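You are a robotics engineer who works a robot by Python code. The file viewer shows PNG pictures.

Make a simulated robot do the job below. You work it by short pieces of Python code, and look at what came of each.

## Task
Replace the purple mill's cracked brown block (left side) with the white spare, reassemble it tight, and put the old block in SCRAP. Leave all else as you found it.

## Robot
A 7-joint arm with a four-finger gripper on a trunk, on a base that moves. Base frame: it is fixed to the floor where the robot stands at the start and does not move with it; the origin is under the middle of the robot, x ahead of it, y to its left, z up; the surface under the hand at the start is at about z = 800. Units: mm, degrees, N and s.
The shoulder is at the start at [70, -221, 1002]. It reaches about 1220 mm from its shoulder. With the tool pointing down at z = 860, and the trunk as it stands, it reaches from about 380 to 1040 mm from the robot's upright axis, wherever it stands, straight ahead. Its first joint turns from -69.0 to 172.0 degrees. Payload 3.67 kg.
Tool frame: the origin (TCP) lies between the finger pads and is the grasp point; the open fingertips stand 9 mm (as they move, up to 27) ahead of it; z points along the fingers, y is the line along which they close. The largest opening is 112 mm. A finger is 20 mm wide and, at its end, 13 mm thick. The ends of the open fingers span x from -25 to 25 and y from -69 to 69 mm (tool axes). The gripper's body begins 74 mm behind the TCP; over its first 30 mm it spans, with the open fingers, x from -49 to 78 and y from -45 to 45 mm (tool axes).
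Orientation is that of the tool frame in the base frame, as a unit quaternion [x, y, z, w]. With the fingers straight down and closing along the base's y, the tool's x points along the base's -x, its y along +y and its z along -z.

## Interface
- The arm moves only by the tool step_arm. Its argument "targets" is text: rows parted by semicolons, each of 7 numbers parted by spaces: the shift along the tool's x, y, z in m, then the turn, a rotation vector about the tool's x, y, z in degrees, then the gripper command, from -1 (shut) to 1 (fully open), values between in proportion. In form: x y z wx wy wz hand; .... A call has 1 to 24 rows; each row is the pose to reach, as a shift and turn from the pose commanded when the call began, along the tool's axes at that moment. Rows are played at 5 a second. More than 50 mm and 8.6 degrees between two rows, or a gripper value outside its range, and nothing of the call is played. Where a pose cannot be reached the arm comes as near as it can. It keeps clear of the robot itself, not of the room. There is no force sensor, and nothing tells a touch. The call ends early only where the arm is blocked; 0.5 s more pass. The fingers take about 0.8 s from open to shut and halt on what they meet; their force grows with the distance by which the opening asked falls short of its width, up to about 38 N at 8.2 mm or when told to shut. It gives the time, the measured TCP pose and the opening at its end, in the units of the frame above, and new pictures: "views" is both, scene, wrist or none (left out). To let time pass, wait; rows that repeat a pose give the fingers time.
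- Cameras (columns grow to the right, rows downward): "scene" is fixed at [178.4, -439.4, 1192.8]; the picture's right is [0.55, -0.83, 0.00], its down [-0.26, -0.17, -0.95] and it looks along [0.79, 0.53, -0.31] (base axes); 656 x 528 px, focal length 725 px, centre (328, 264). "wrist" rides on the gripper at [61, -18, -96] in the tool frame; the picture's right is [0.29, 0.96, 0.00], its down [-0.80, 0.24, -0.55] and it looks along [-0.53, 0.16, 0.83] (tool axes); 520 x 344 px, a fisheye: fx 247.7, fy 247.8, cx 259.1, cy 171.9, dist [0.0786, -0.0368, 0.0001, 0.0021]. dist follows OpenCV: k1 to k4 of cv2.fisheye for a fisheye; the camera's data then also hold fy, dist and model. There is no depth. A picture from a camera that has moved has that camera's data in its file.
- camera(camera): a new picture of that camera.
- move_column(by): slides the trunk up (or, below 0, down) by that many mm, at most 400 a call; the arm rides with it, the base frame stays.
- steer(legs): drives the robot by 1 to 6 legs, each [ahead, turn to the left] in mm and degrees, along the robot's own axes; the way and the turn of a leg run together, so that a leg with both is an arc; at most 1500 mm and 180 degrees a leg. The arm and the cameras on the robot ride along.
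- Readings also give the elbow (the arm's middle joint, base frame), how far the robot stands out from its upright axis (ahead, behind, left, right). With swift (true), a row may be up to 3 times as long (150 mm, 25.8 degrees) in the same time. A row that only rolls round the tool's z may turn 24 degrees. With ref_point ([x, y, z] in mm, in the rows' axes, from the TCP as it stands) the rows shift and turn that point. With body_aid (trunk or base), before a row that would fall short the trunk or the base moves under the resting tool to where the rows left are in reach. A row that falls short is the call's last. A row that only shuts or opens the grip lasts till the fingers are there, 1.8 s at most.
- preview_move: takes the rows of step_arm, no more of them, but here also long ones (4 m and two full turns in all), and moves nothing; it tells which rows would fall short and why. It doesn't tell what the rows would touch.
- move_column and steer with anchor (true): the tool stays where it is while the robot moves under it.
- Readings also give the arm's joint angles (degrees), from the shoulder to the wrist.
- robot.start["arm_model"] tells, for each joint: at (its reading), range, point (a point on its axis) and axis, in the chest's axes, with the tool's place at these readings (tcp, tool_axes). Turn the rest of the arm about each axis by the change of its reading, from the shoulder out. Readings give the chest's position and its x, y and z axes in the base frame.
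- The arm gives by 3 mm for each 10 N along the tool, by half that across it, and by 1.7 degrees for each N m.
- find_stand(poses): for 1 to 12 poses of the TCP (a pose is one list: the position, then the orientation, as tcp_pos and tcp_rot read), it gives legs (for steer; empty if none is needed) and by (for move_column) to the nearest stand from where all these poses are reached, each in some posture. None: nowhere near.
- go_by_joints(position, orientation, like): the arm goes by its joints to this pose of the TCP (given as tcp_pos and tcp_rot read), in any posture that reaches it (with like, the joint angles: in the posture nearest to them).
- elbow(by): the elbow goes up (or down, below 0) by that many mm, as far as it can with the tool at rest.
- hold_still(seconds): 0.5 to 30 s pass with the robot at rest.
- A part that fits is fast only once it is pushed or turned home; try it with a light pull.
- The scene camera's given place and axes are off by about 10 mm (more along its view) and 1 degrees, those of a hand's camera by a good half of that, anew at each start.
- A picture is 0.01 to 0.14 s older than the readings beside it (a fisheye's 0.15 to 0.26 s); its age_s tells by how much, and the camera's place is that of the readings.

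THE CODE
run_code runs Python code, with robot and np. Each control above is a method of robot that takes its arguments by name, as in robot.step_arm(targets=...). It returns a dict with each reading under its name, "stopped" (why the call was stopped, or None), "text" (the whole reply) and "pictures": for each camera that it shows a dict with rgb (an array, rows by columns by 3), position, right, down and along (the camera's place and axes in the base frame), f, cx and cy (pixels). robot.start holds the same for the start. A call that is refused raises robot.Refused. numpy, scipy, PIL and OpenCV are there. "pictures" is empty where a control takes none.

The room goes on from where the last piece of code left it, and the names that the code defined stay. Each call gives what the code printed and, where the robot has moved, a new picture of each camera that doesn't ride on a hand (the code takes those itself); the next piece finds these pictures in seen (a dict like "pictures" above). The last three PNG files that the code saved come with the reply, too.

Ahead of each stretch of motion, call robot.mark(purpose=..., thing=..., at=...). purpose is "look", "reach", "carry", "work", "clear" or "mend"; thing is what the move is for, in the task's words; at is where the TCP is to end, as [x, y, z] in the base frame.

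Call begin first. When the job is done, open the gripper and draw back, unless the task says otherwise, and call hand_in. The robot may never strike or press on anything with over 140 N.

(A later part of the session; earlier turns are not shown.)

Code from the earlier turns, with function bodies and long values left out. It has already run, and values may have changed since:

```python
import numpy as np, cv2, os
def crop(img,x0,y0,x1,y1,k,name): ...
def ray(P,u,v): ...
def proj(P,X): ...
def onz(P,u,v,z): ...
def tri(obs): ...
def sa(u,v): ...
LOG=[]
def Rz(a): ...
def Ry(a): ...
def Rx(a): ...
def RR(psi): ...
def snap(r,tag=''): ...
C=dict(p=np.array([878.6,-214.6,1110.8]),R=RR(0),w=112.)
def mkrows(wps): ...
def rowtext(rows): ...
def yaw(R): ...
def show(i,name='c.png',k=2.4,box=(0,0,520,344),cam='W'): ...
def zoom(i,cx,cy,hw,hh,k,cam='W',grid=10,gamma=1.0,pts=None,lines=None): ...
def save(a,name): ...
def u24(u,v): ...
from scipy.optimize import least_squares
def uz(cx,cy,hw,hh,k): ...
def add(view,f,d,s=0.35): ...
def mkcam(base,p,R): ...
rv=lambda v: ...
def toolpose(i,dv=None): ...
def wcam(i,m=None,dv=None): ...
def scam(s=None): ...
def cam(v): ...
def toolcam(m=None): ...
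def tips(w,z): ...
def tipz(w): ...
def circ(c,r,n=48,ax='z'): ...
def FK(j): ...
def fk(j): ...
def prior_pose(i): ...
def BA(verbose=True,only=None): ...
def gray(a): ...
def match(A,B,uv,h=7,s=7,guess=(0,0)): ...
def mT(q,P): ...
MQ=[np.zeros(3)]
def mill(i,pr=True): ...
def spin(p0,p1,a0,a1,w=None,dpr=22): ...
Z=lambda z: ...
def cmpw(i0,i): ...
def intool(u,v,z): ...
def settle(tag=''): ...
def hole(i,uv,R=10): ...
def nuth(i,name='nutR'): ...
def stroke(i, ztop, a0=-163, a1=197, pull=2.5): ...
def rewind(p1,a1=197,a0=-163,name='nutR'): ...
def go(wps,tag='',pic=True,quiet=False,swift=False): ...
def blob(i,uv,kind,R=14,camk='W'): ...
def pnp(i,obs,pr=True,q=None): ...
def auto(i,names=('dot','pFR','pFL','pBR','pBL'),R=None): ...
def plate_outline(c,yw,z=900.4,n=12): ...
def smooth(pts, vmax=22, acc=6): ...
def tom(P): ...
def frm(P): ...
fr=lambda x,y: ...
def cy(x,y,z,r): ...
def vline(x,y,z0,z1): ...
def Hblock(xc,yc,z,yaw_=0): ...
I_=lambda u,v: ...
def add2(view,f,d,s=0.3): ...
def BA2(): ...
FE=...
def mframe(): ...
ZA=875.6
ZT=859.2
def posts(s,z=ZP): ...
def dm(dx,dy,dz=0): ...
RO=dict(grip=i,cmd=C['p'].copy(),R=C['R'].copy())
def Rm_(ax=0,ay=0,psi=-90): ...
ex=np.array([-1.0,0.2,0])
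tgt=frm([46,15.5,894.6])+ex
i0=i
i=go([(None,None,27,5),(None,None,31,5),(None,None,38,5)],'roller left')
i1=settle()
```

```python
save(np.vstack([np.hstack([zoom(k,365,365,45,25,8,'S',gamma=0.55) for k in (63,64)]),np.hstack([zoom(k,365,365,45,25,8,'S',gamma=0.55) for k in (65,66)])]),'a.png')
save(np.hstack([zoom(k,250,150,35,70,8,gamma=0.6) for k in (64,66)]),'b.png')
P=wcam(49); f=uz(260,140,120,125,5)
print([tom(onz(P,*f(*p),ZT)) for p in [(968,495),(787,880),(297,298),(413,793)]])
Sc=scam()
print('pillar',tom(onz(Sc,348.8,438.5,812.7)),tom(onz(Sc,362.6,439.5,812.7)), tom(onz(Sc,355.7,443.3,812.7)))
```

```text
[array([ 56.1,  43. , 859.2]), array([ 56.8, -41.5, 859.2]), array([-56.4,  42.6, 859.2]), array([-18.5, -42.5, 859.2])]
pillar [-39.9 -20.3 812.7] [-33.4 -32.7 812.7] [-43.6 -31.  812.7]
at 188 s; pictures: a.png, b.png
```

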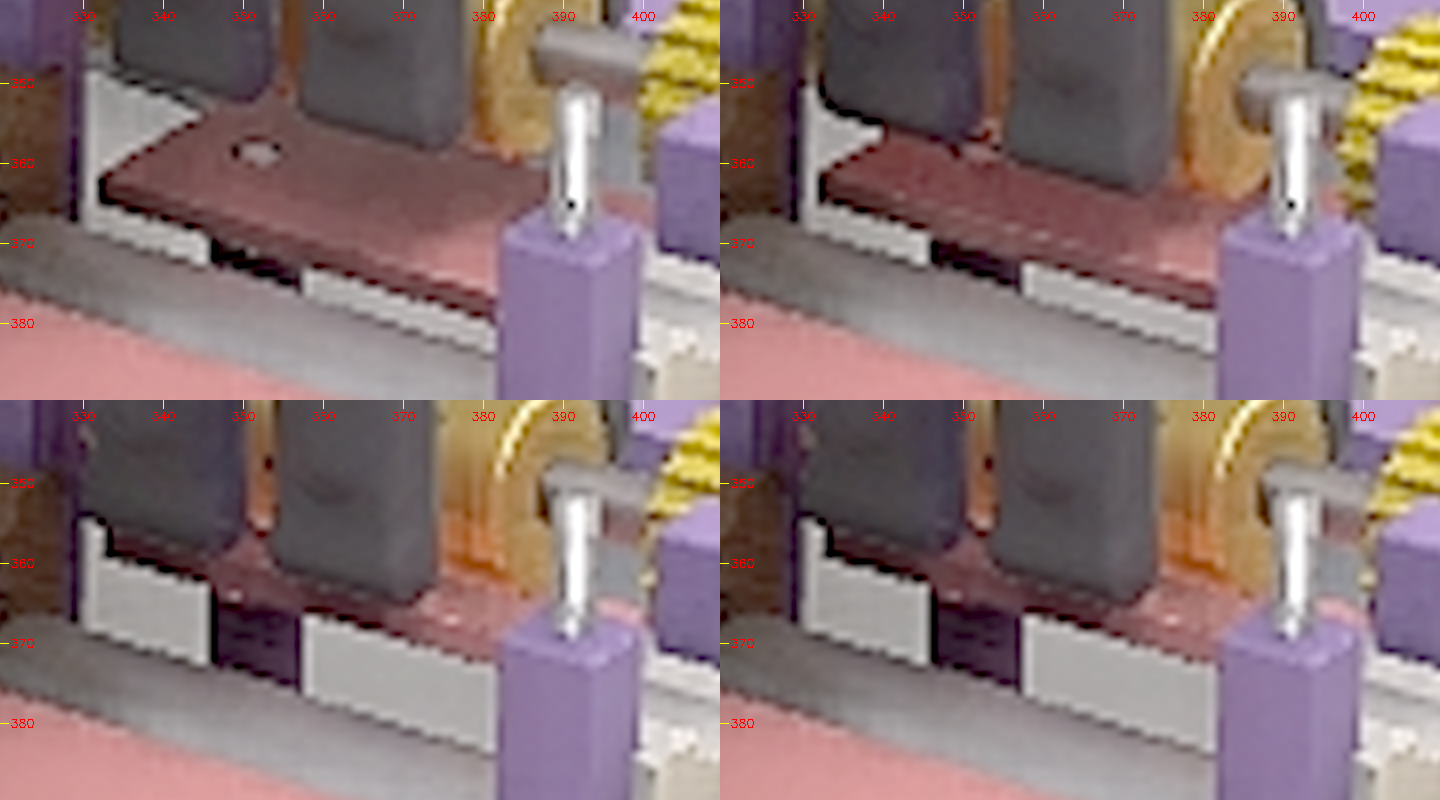

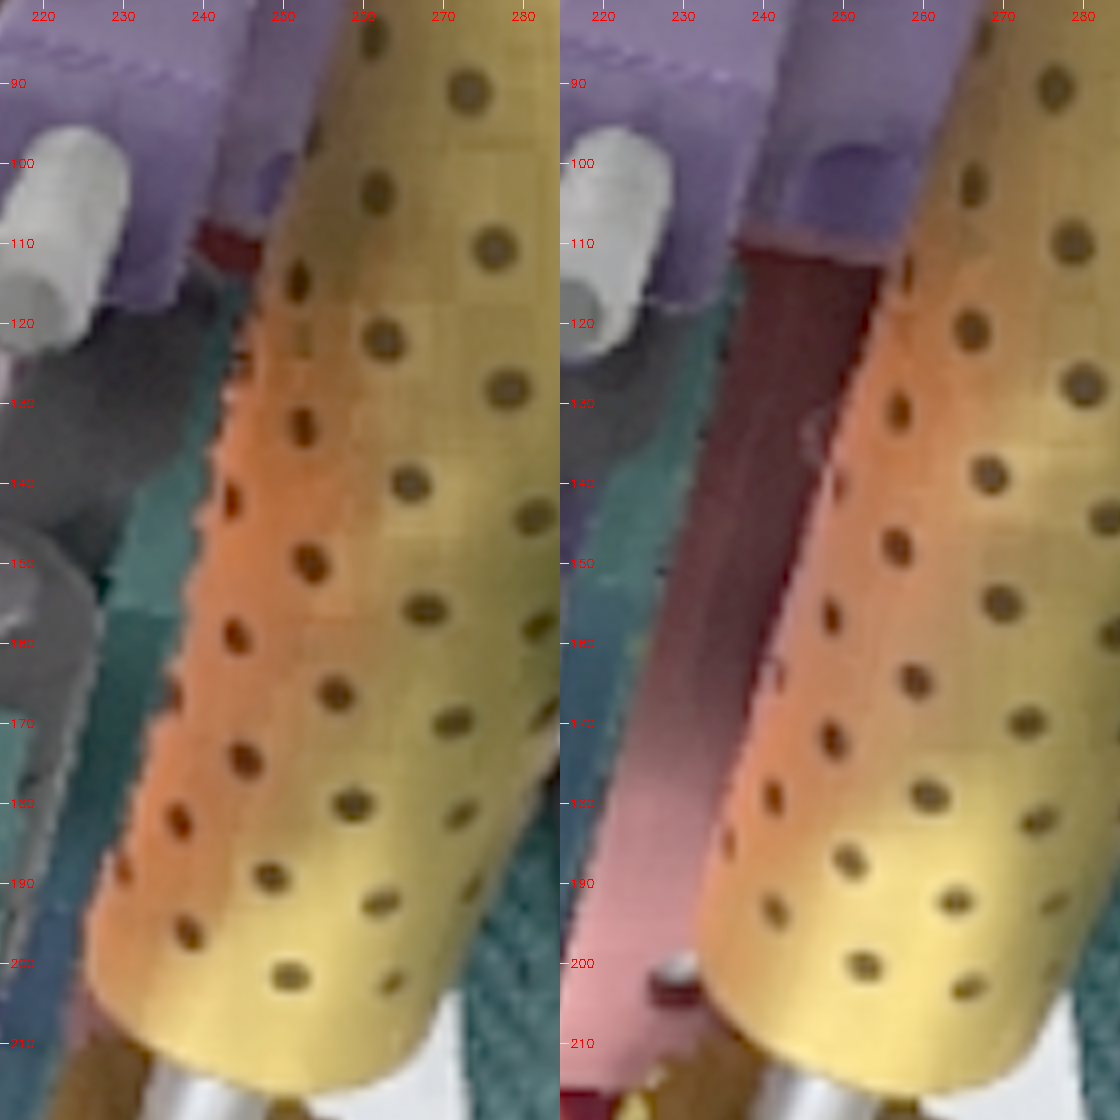

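```python
robot.mark(purpose='mend',thing="the purple mill's upper roller",at=list(frm([50,17,903])))
i=go([(C['p']+dm(1.7,0),None,34.5,5),(C['p']+dm(3.4,0),None,29,5),(None,None,24,5),(None,None,18,5),(C['p']+dm(3.4,0,10),None,None,2)],'roller regrip')
print('tool in mill',tom(toolpose(i)[0])); mill(i)
save(np.hstack([zoom(k,275,130,55,125,4,gamma=0.7) for k in (63,i)]),'a.png')
save(np.hstack([zoom(k,395,375,70,60,5,'S',gamma=0.6) for k in (63,i)]),'b.png')
```

```text
67 roller regrip t 191.4 cmd [823.8 -58.7 904.3] yaw -91.4 fk [824.7 -58.9 904.1] e [ 0.9 -0.1 -0.2] er [-0.18, -0.08, 0.03] rd [ 1.3  0.7 -0.5] w 29.5 j7 123.4 chz 1002.6 -450.0
tool in mill [ 49.3  17.1 904.1]
mill [1.44, -1.69, -0.16] n 8 rms 0.46
at 191 s; pictures: scene, a.png, b.png
```

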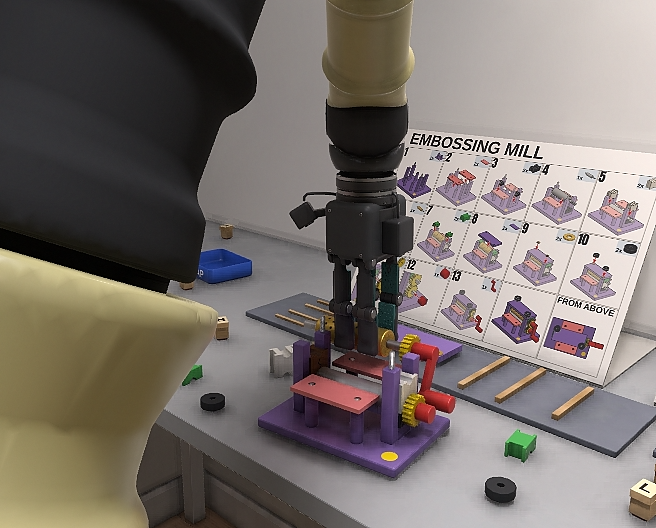

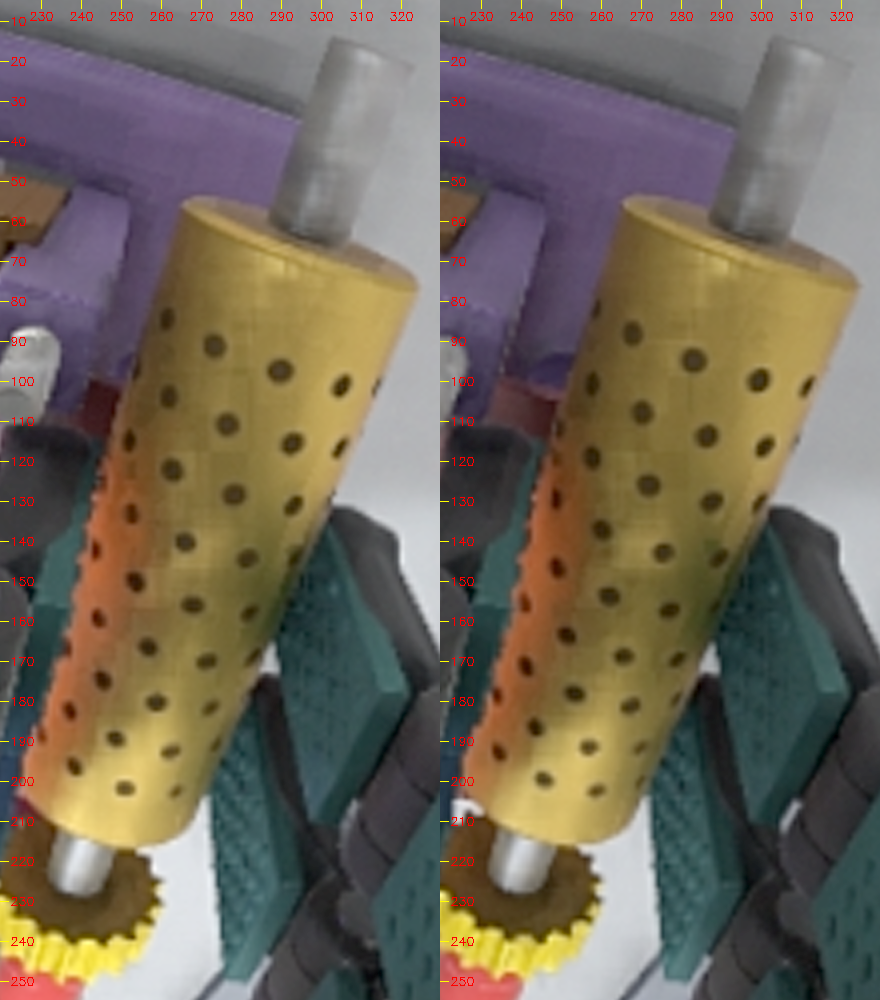

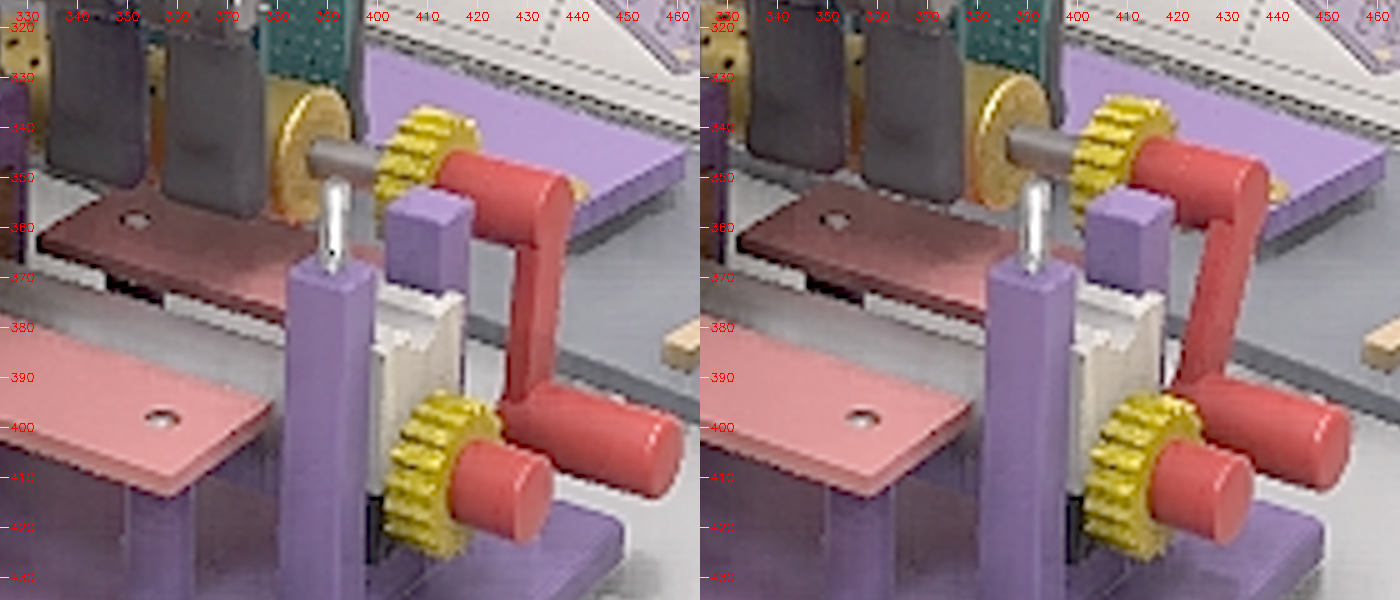

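```python
MQ[0]=np.array([1.46,-1.76,-0.14])
def crank_lines(i,th,ax=None):
    # roller frame from the tool (as gripped) or from ax=(centre, R)
    if ax is None:
        p,R=toolpose(i); Rr=R@RR(-90).T; c0=p+Rr@np.array([0,16.7,-20.3])
    else: c0,Rr=ax
    h=np.array([-46*np.sin(np.radians(th)),0,-46*np.cos(np.radians(th))])
    return [c0+circ(c,r,ax='y')@Rr.T for c,r in [((0,-100,0),9),((0,-75.5,0),9),(h+[0,-131,0],8.5),(h+[0,-91,0],8.5),((0,-43.3,0),15),((0,-66.3,0),17)]]
save(np.hstack([zoom(k,425,380,45,50,7,'S',gamma=0.8,lines=[proj(scam(),l) for l in crank_lines(k,th)]) for k,th in ((63,6),(67,26))]),'a.png')
save(zoom(61,425,405,50,55,8,'S',gamma=0.8,lines=[proj(scam(),l) for l in crank_lines(61,6)]),'b.png')
```

```text
at 191 s; pictures: a.png, b.png
```

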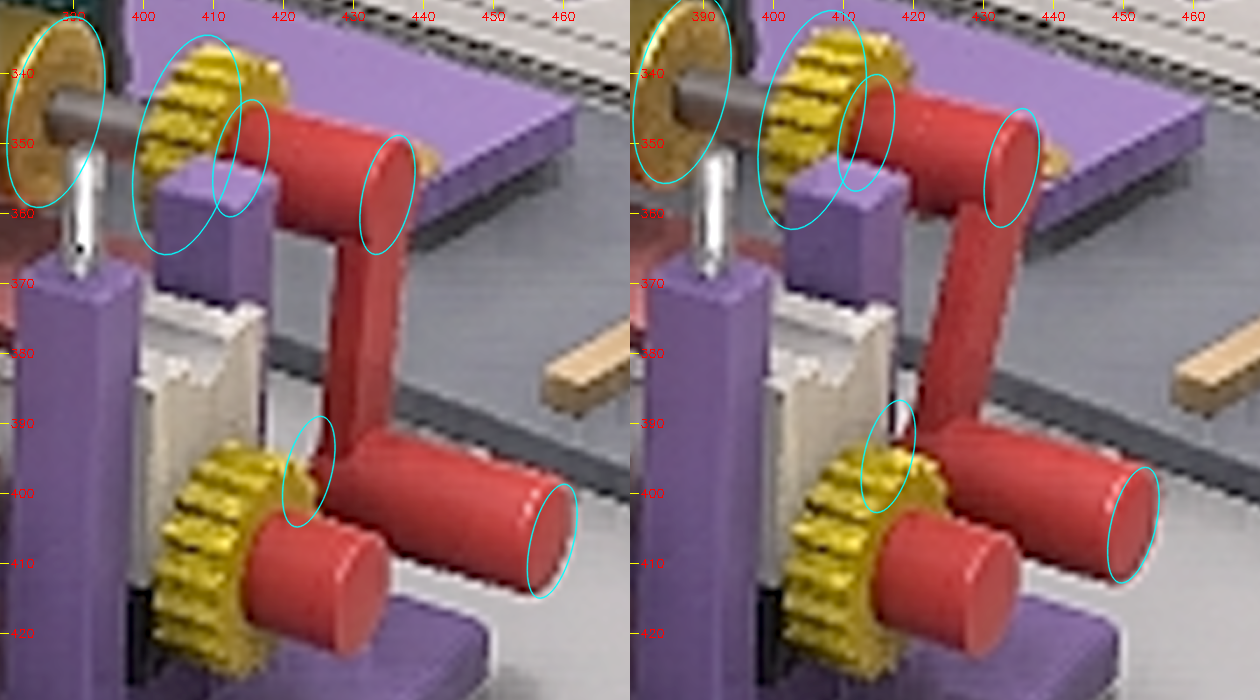

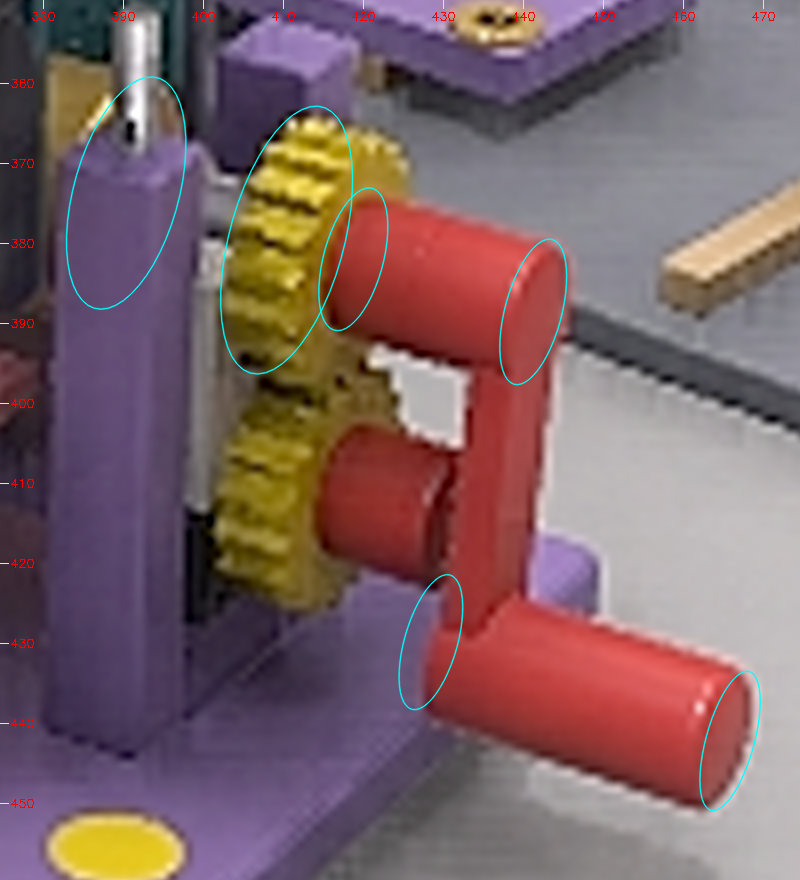

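```python
robot.mark(purpose='mend',thing="the purple mill's upper roller",at=list(frm([36.3,-15,893.6])))
ex=np.array([-1.2,0.4,0])
i=go([(frm([46,-12,903])+ex,Rm_(0,-6),None,8),(frm([36.5,-15,900])+ex,Rm_(0,-12),None,5),(frm([36.3,-15,896])+ex,None,None,2),(frm([36.3,-15,893.3])+ex,None,None,1.4)],'roller touch')
p,R=toolpose(i); print('axis in mill',tom(p+R@np.array([0,0,20.3]))); RO['touch']=i
save(zoom(i,260,130,120,130,4.5,gamma=0.7),'a.png')
save(zoom(i,395,380,95,70,7,'S',gamma=0.6),'b.png')
```

```text
68 roller touch t 194.7 cmd [809.7 -90.2 893.3] yaw -91.4 fk [810.5 -90.6 895.2] e [ 0.8 -0.4  1.9] er [-0.02, -0.05, -0.0] rd [1.  0.4 2.3] w 29.5 j7 124.9 chz 1002.7 -450.0
axis in mill [ 40.1 -15.1 875.3]
at 195 s; pictures: scene, a.png, b.png
```

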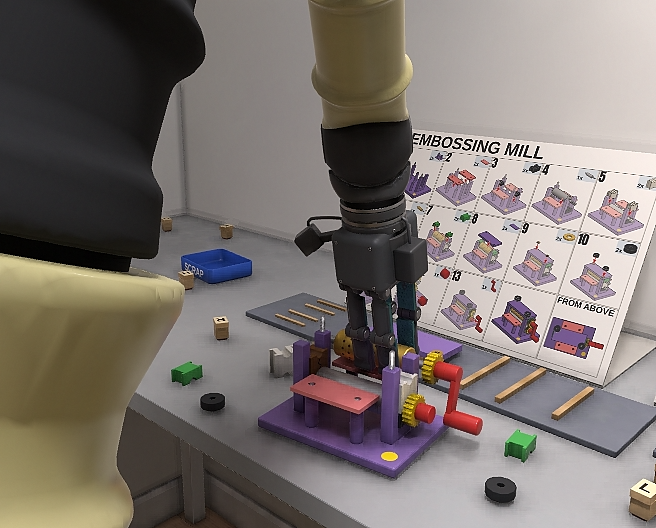

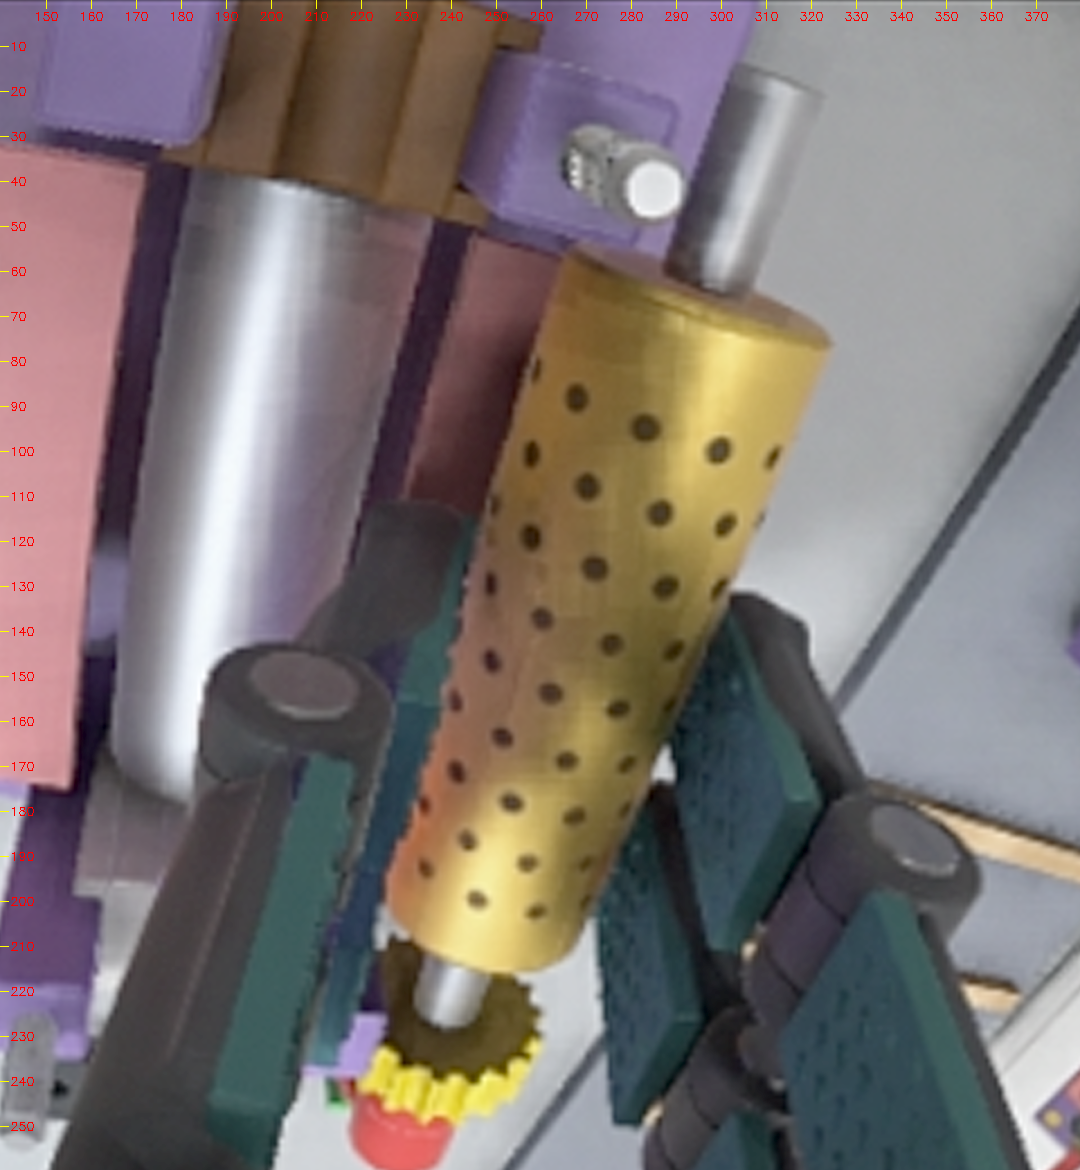

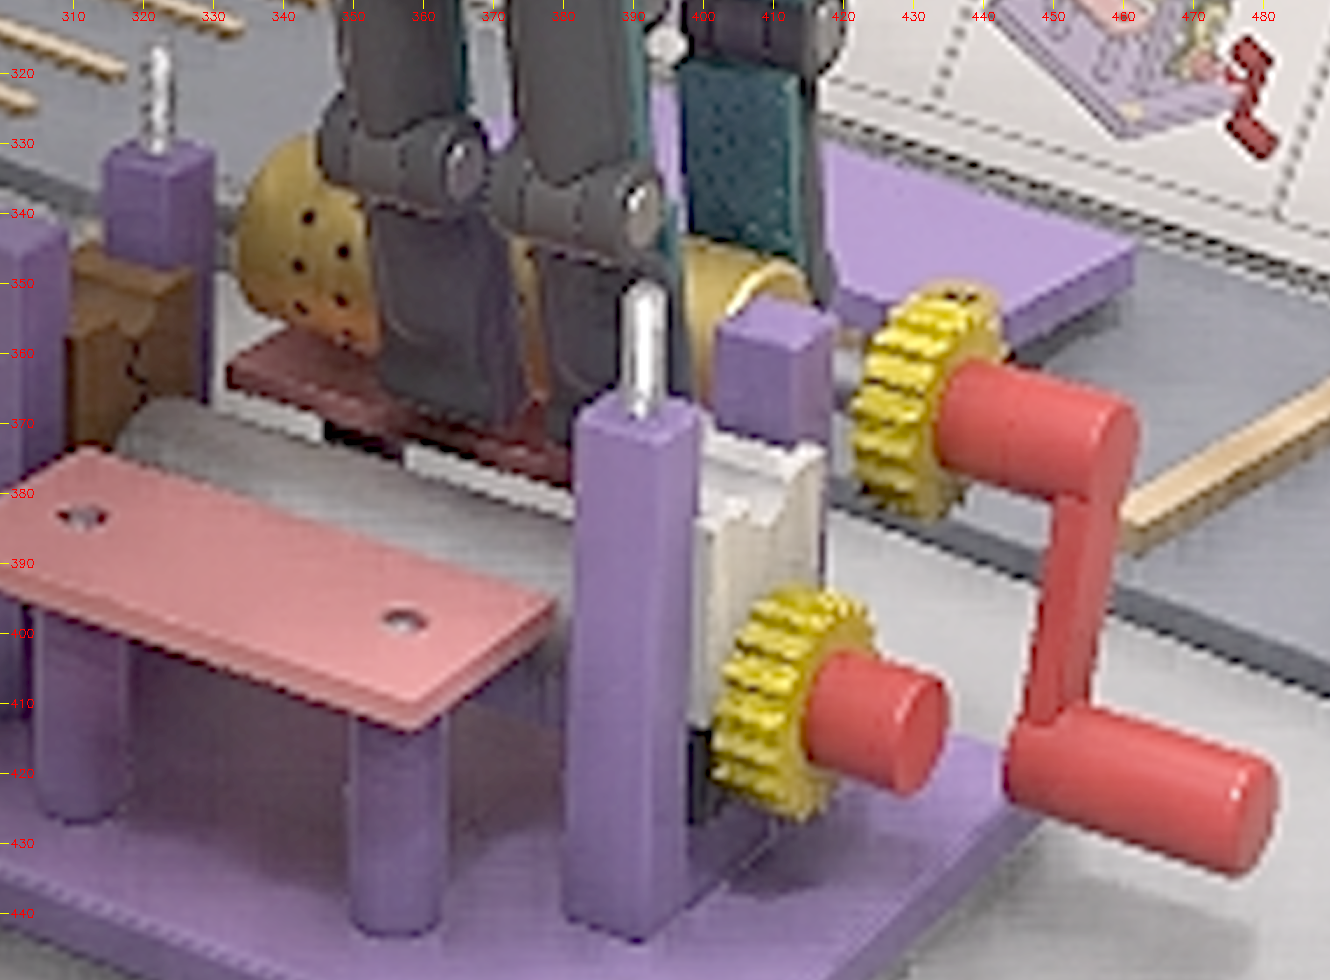

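```python
i0=i
i=go([(C['p']+Z(1.2),None,26,5),(None,None,30,5),(None,None,34,5)],'cage'); i1=settle()
save(np.hstack([zoom(k,275,130,55,125,4,gamma=0.7) for k in (i0,i,i1)]),'a.png')
save(np.hstack([zoom(k,405,380,80,60,4.4,'S',gamma=0.6) for k in (i0,i1)]),'b.png')
```

```text
69 cage t 196.1 cmd [809.7 -90.2 894.5] yaw -91.4 fk [810.9 -91.4 894.4] e [ 1.2 -1.2 -0.1] er [-0.06, -0.07, -0.09] rd [ 1.3  0.8 -0.4] w 34.0 j7 126.0 chz 1002.7 -450.0
at 197 s; pictures: scene, a.png, b.png
```

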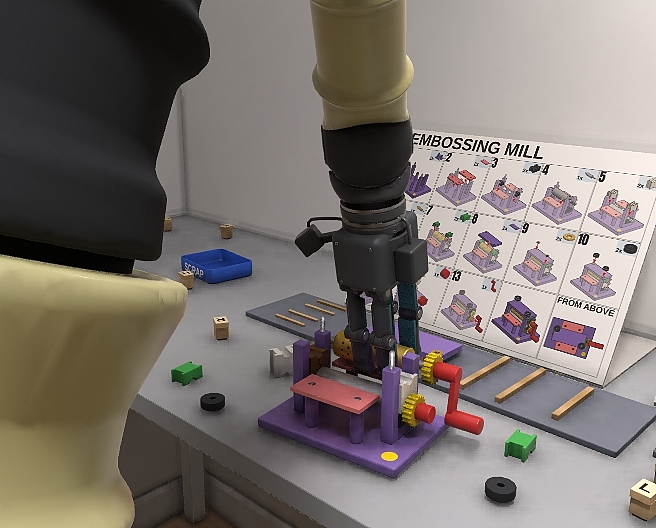

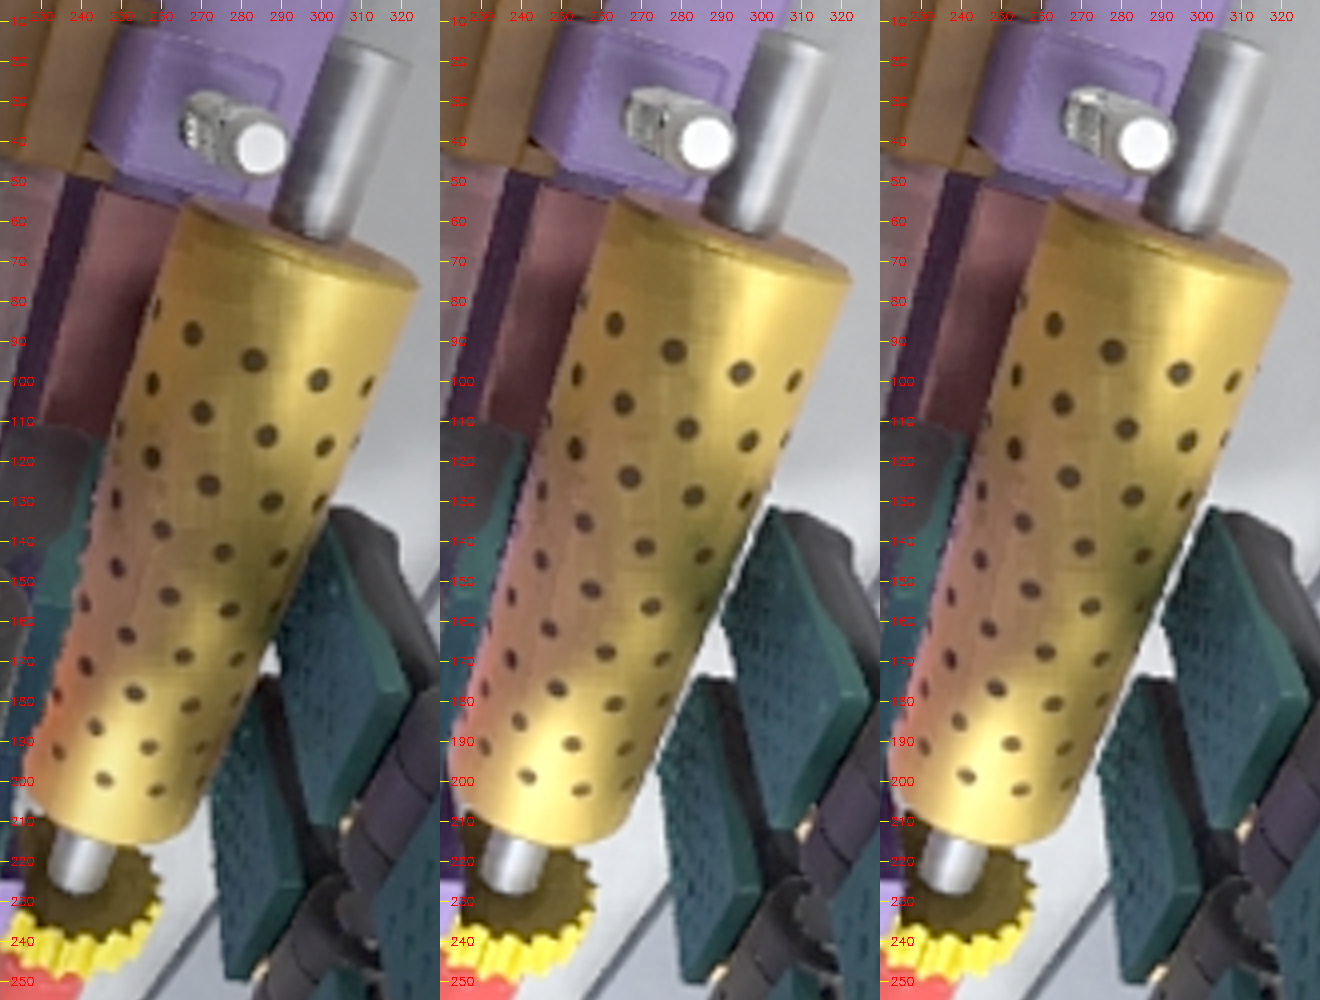

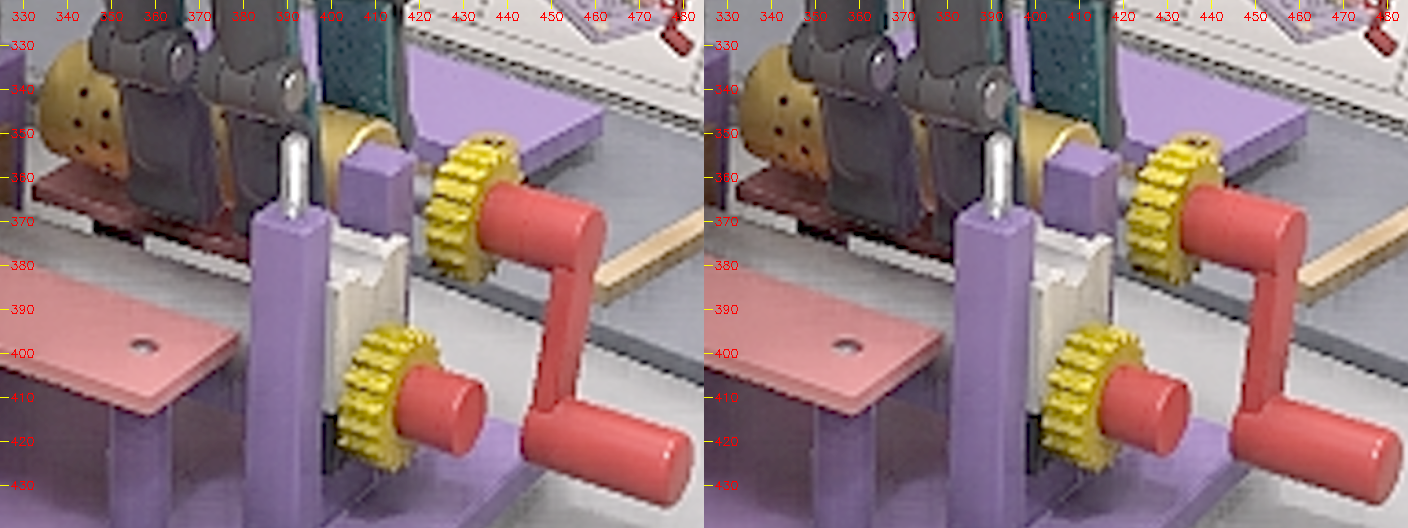

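```python
i0=i1
robot.mark(purpose='clear',thing="the purple mill's upper roller",at=list(C['p']))
i=go([(None,None,38,5),(None,None,42,5)],'roller free'); i1=settle()
save(np.hstack([zoom(k,270,130,55,125,4,gamma=0.7) for k in (i0,i,i1)]),'a.png')
save(np.hstack([zoom(k,405,380,80,60,4.4,'S',gamma=0.6) for k in (i0,i1)]),'b.png')
```

```text
71 roller free t 197.7 cmd [809.7 -90.2 894.5] yaw -91.4 fk [810.9 -91.4 894.4] e [ 1.2 -1.2 -0.1] er [-0.06, -0.07, -0.09] rd [ 1.3  0.7 -0.7] w 42.0 j7 126.0 chz 1002.7 -450.0
at 198 s; pictures: scene, a.png, b.png
```

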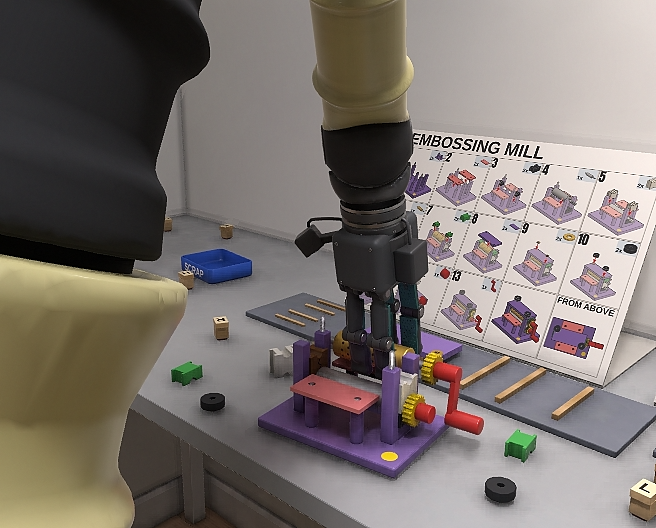

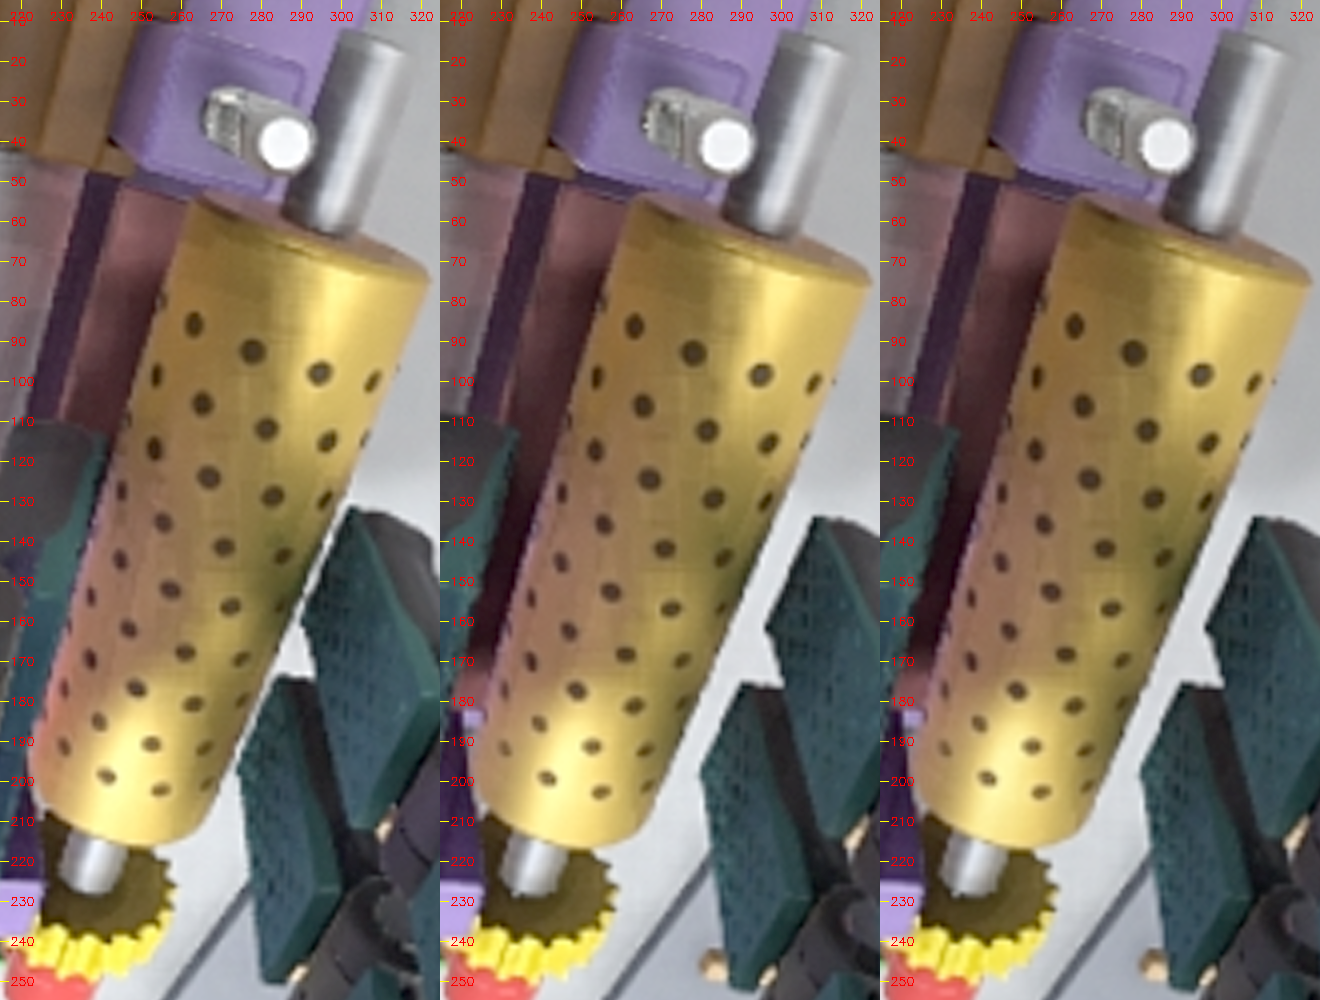

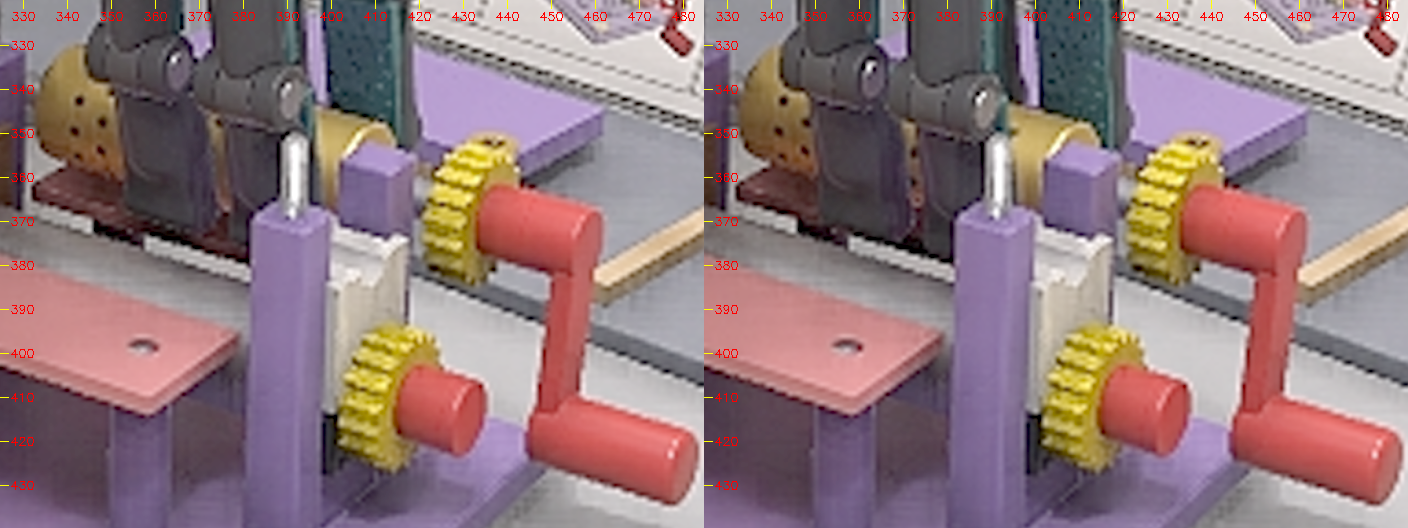

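```python
RO['rest']=i1; RO['rest_cmd']=C['p'].copy(); RO['rest_R']=C['R'].copy()
robot.mark(purpose='reach',thing="the cracked brown block",at=list(frm([-6,54.9,891])))
up=C['p']-C['R'][:,2]*36
i=go([(up,None,None,9),(frm([15,10,958]),Rm_(0,-3,-60),36,20,12),(frm([-6.5,54.9,955]),Rm_(0,0,0),30,20,12),(frm([-6.5,54.9,925]),None,None,10)],'brown above',swift=True); mill(i)
P=wcam(i); p,R=toolpose(i); print('tool in mill',tom(p),'yaw',yaw(R)-mframe()[1],C['last']['elbow'])
save(zoom(i,250,140,100,90,6,gamma=0.75,lines=[proj(P,l) for l in posts(-1)+posts(1)+[frm(Hblock(0,54.8,ZA))]]),'a.png')
```

```text
73 brown above t 202.4 cmd [769.9 -19.7 925. ] yaw -1.4 fk [770.4 -19.5 924. ] e [ 0.6  0.2 -1. ] er [0.01, -0.08, 0.07] rd [1.8 1.  1.3] w 29.9 j7 61.1 chz 1001.7 -450.0
mill [2.24, -2.32, -0.85] n 6 rms 0.74
tool in mill [ -7.4  55.5 924. ] yaw 0.7830325588203622 [546.8, -354.7, 1409.5]
at 202 s; pictures: scene, a.png
```

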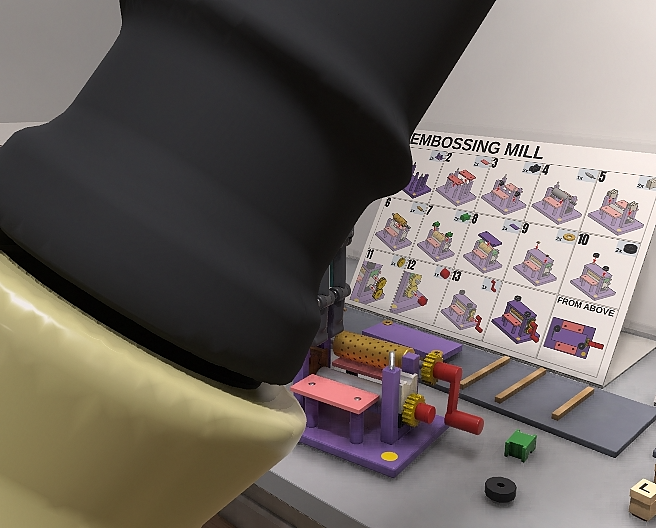

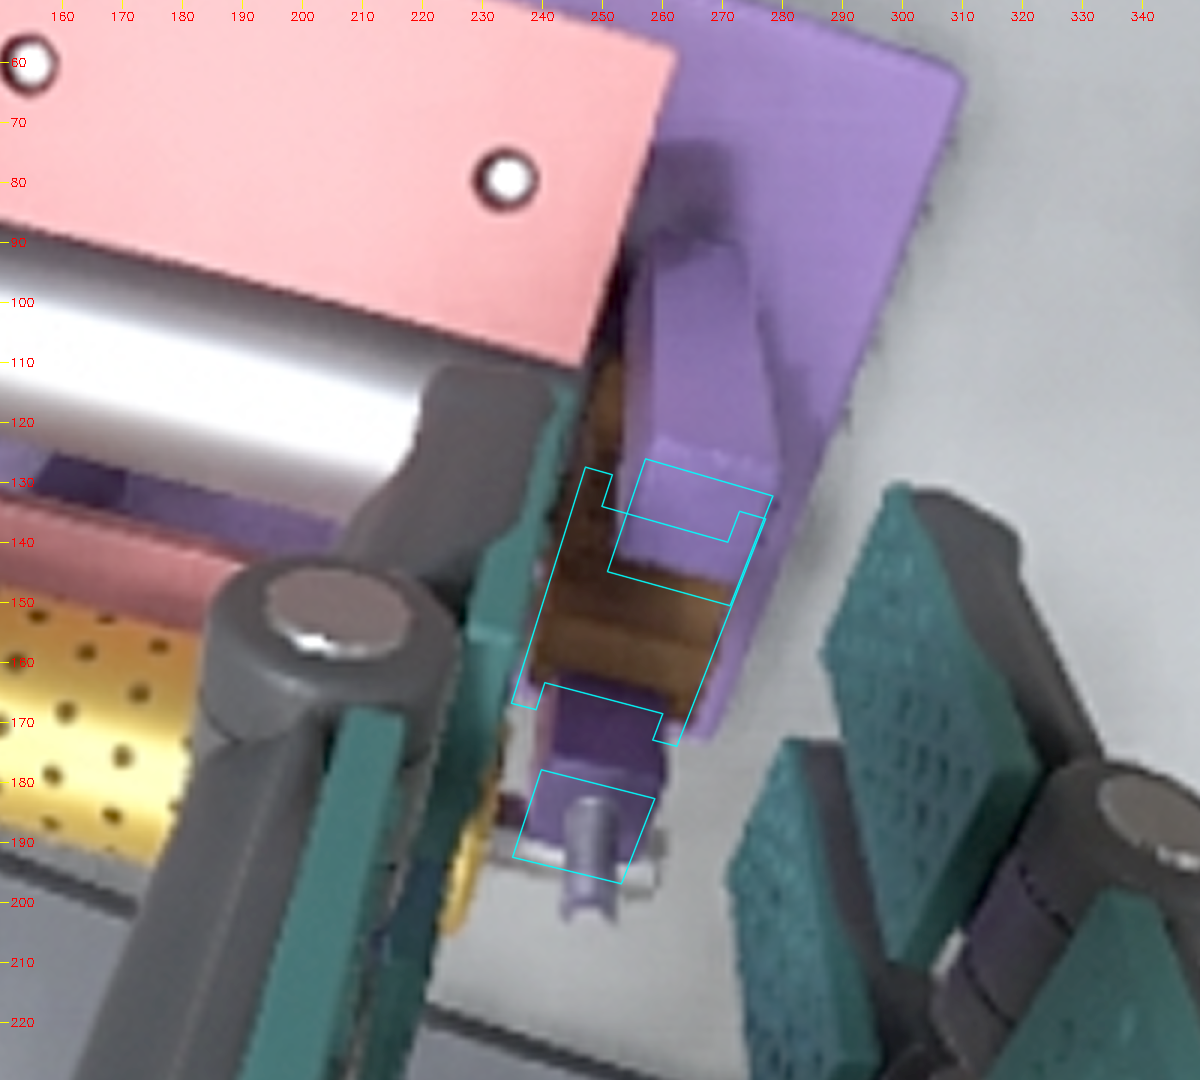

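```python
MQ[0]=np.array([1.46,-1.76,-0.14])
_mill=mill
def mill(i,pr=True):
    A=gray(LOG[1]['S']['rgb']);B=gray(LOG[i]['S']['rgb']); Sc=scam(); ob=[]
    for P in FE:
        uv=proj(Sc,P); d,c=match(A,B,uv,guess=proj(Sc,mT(MQ[0],P))-uv)
        if c>0.9: ob.append((P,uv+d))
    if len(ob)<3: print('mill hidden'); return
    Ps=np.array([o[0] for o in ob]); U=np.array([o[1] for o in ob])
    o=least_squares(lambda q:(proj(Sc,mT(q,Ps))-U).ravel(),MQ[0],loss='soft_l1',f_scale=0.2); rms=np.sqrt(np.mean(o.fun**2))
    ok=len(ob)>=8 and rms<0.25
    print('mill',o.x.round(2).tolist(),'n',len(ob),'rms %.2f'%rms,'taken' if ok else 'not taken','median shift px',np.median(U-proj(Sc,mT(MQ[0],Ps)),0).round(2).tolist())
    if ok: MQ[0]=o.x
i=73; mill(i); ob=auto(i,('pFL','pFR')); print(ob); dv=pnp(i,ob)
P=wcam(i); p,R=toolpose(i); print('tool in mill',tom(p),'yaw',yaw(R)-mframe()[1])
save(zoom(i,255,150,50,65,10,gamma=0.75,lines=[proj(P,l) for l in posts(1)+[frm(Hblock(0,54.8,ZA))]]),'a.png')
```

```text
mill [2.24, -2.32, -0.85] n 6 rms 0.74 not taken median shift px [-0.03, -0.04]
{'pFL': array([233.9,  79.3]), 'pFR': array([154.4,  60.2])}
73 dv [0.74, 0.2, 0.47, 0.0, -0.0, -0.02] tool [771.2 -19.3 924.5] res [-0.0, 0.1, 0.0, -0.1]
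tool in mill [ -5.9  55.1 924. ] yaw 0.07005155484558023
at 202 s; pictures: a.png
```

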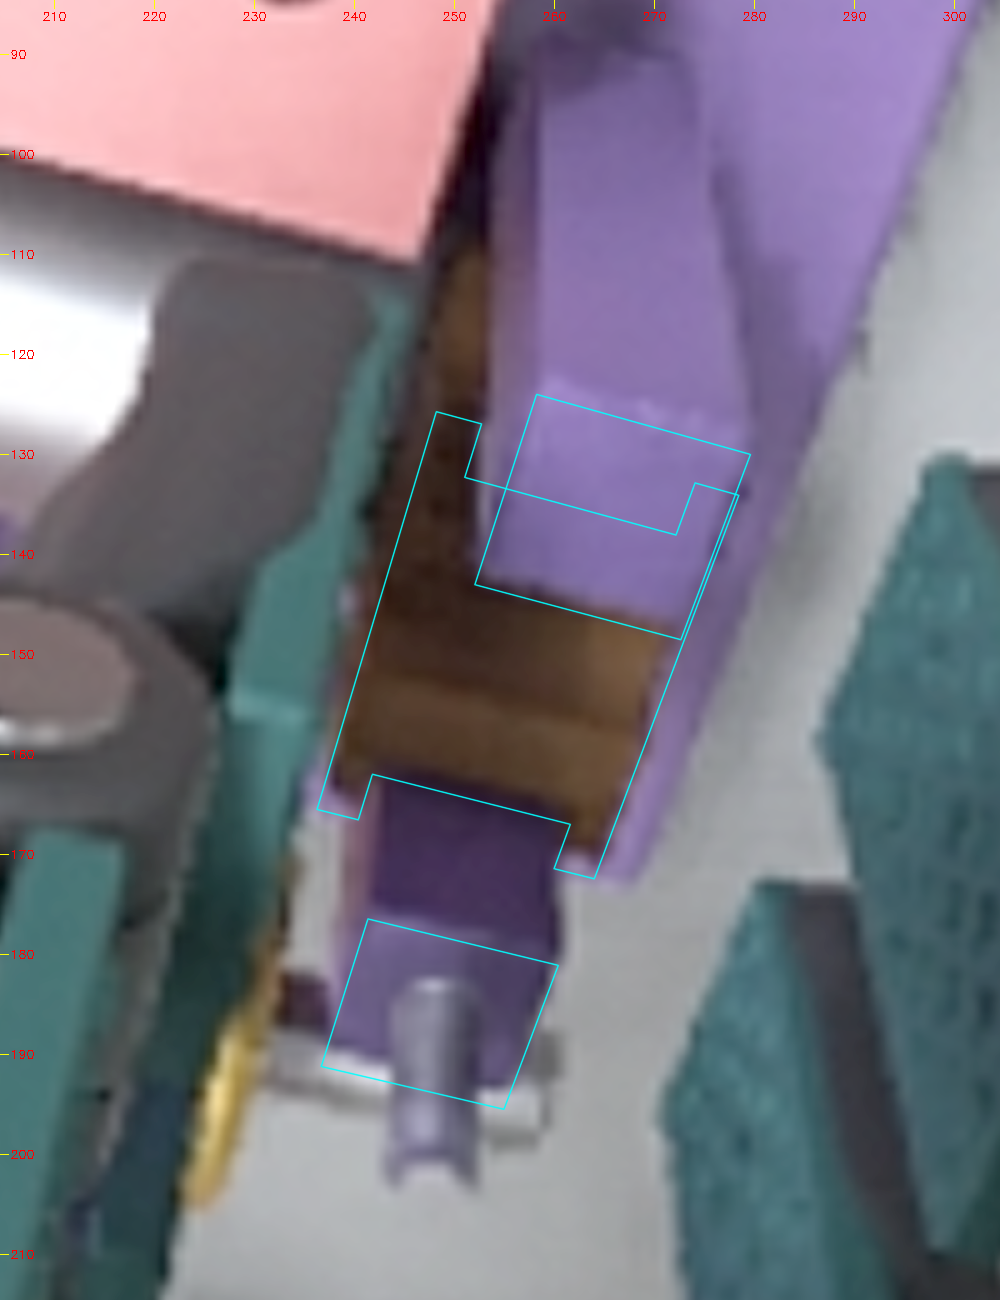

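```python
i=go([(frm([-7,54.7,900]),None,None,8.5),(frm([-7,54.7,891]),None,None,4.5)],'brown pre')
ob=auto(i,('pFL','pFR')); dv=pnp(i,ob); print('tool in mill',tom(toolpose(i,dv)[0])); i0=i
t=tom(toolpose(i,dv)[0])
if abs(t[1]-54.9)<1.0:
    i=go([(None,None,24,5),(None,None,19,5),(None,None,13,5)],'brown grip'); BR=dict(grip=i,cmd=C['p'].copy(),R=C['R'].copy())
    ob=auto(i,('pFL','pFR')); dv=pnp(i,ob); print('tool in mill',tom(toolpose(i,dv)[0]))
save(np.hstack([zoom(k,260,160,45,75,7.5,gamma=0.65,lines=[proj(wcam(k,dv=dv),l) for l in posts(1)]) for k in (i0,i)]),'a.png')
```

```text
74 brown pre t 204.3 cmd [769.4 -19.9 891. ] yaw -1.4 fk [770.1 -20.3 890.5] e [ 0.8 -0.4 -0.5] er [-0.01, -0.06, 0.04] rd [ 1.8  1.4 -0.1] w 29.9 j7 62.6 chz 1001.2 -450.0
74 dv [0.72, 0.42, -0.02, -0.0, -0.0, 0.01] tool [770.9 -19.9 890.5] res [0.0, -0.0, -0.0, 0.0]
tool in mill [ -5.5  54.7 890.5]
75 brown grip t 206.0 cmd [769.4 -19.9 891. ] yaw -1.4 fk [770.3 -19.9 890.5] e [ 1.  -0.1 -0.5] er [0.08, -0.1, 0.04] rd [ 1.6  1.7 -0.3] w 20.8 j7 62.6 chz 1001.2 -450.0
75 dv [0.22, 0.36, 0.27, 0.0, 0.0, -0.0] tool [770.5 -19.6 890.8] res [0.0, 0.0, -0.0, -0.0]
tool in mill [ -5.8  55.  890.8]
at 206 s; pictures: scene, a.png
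```

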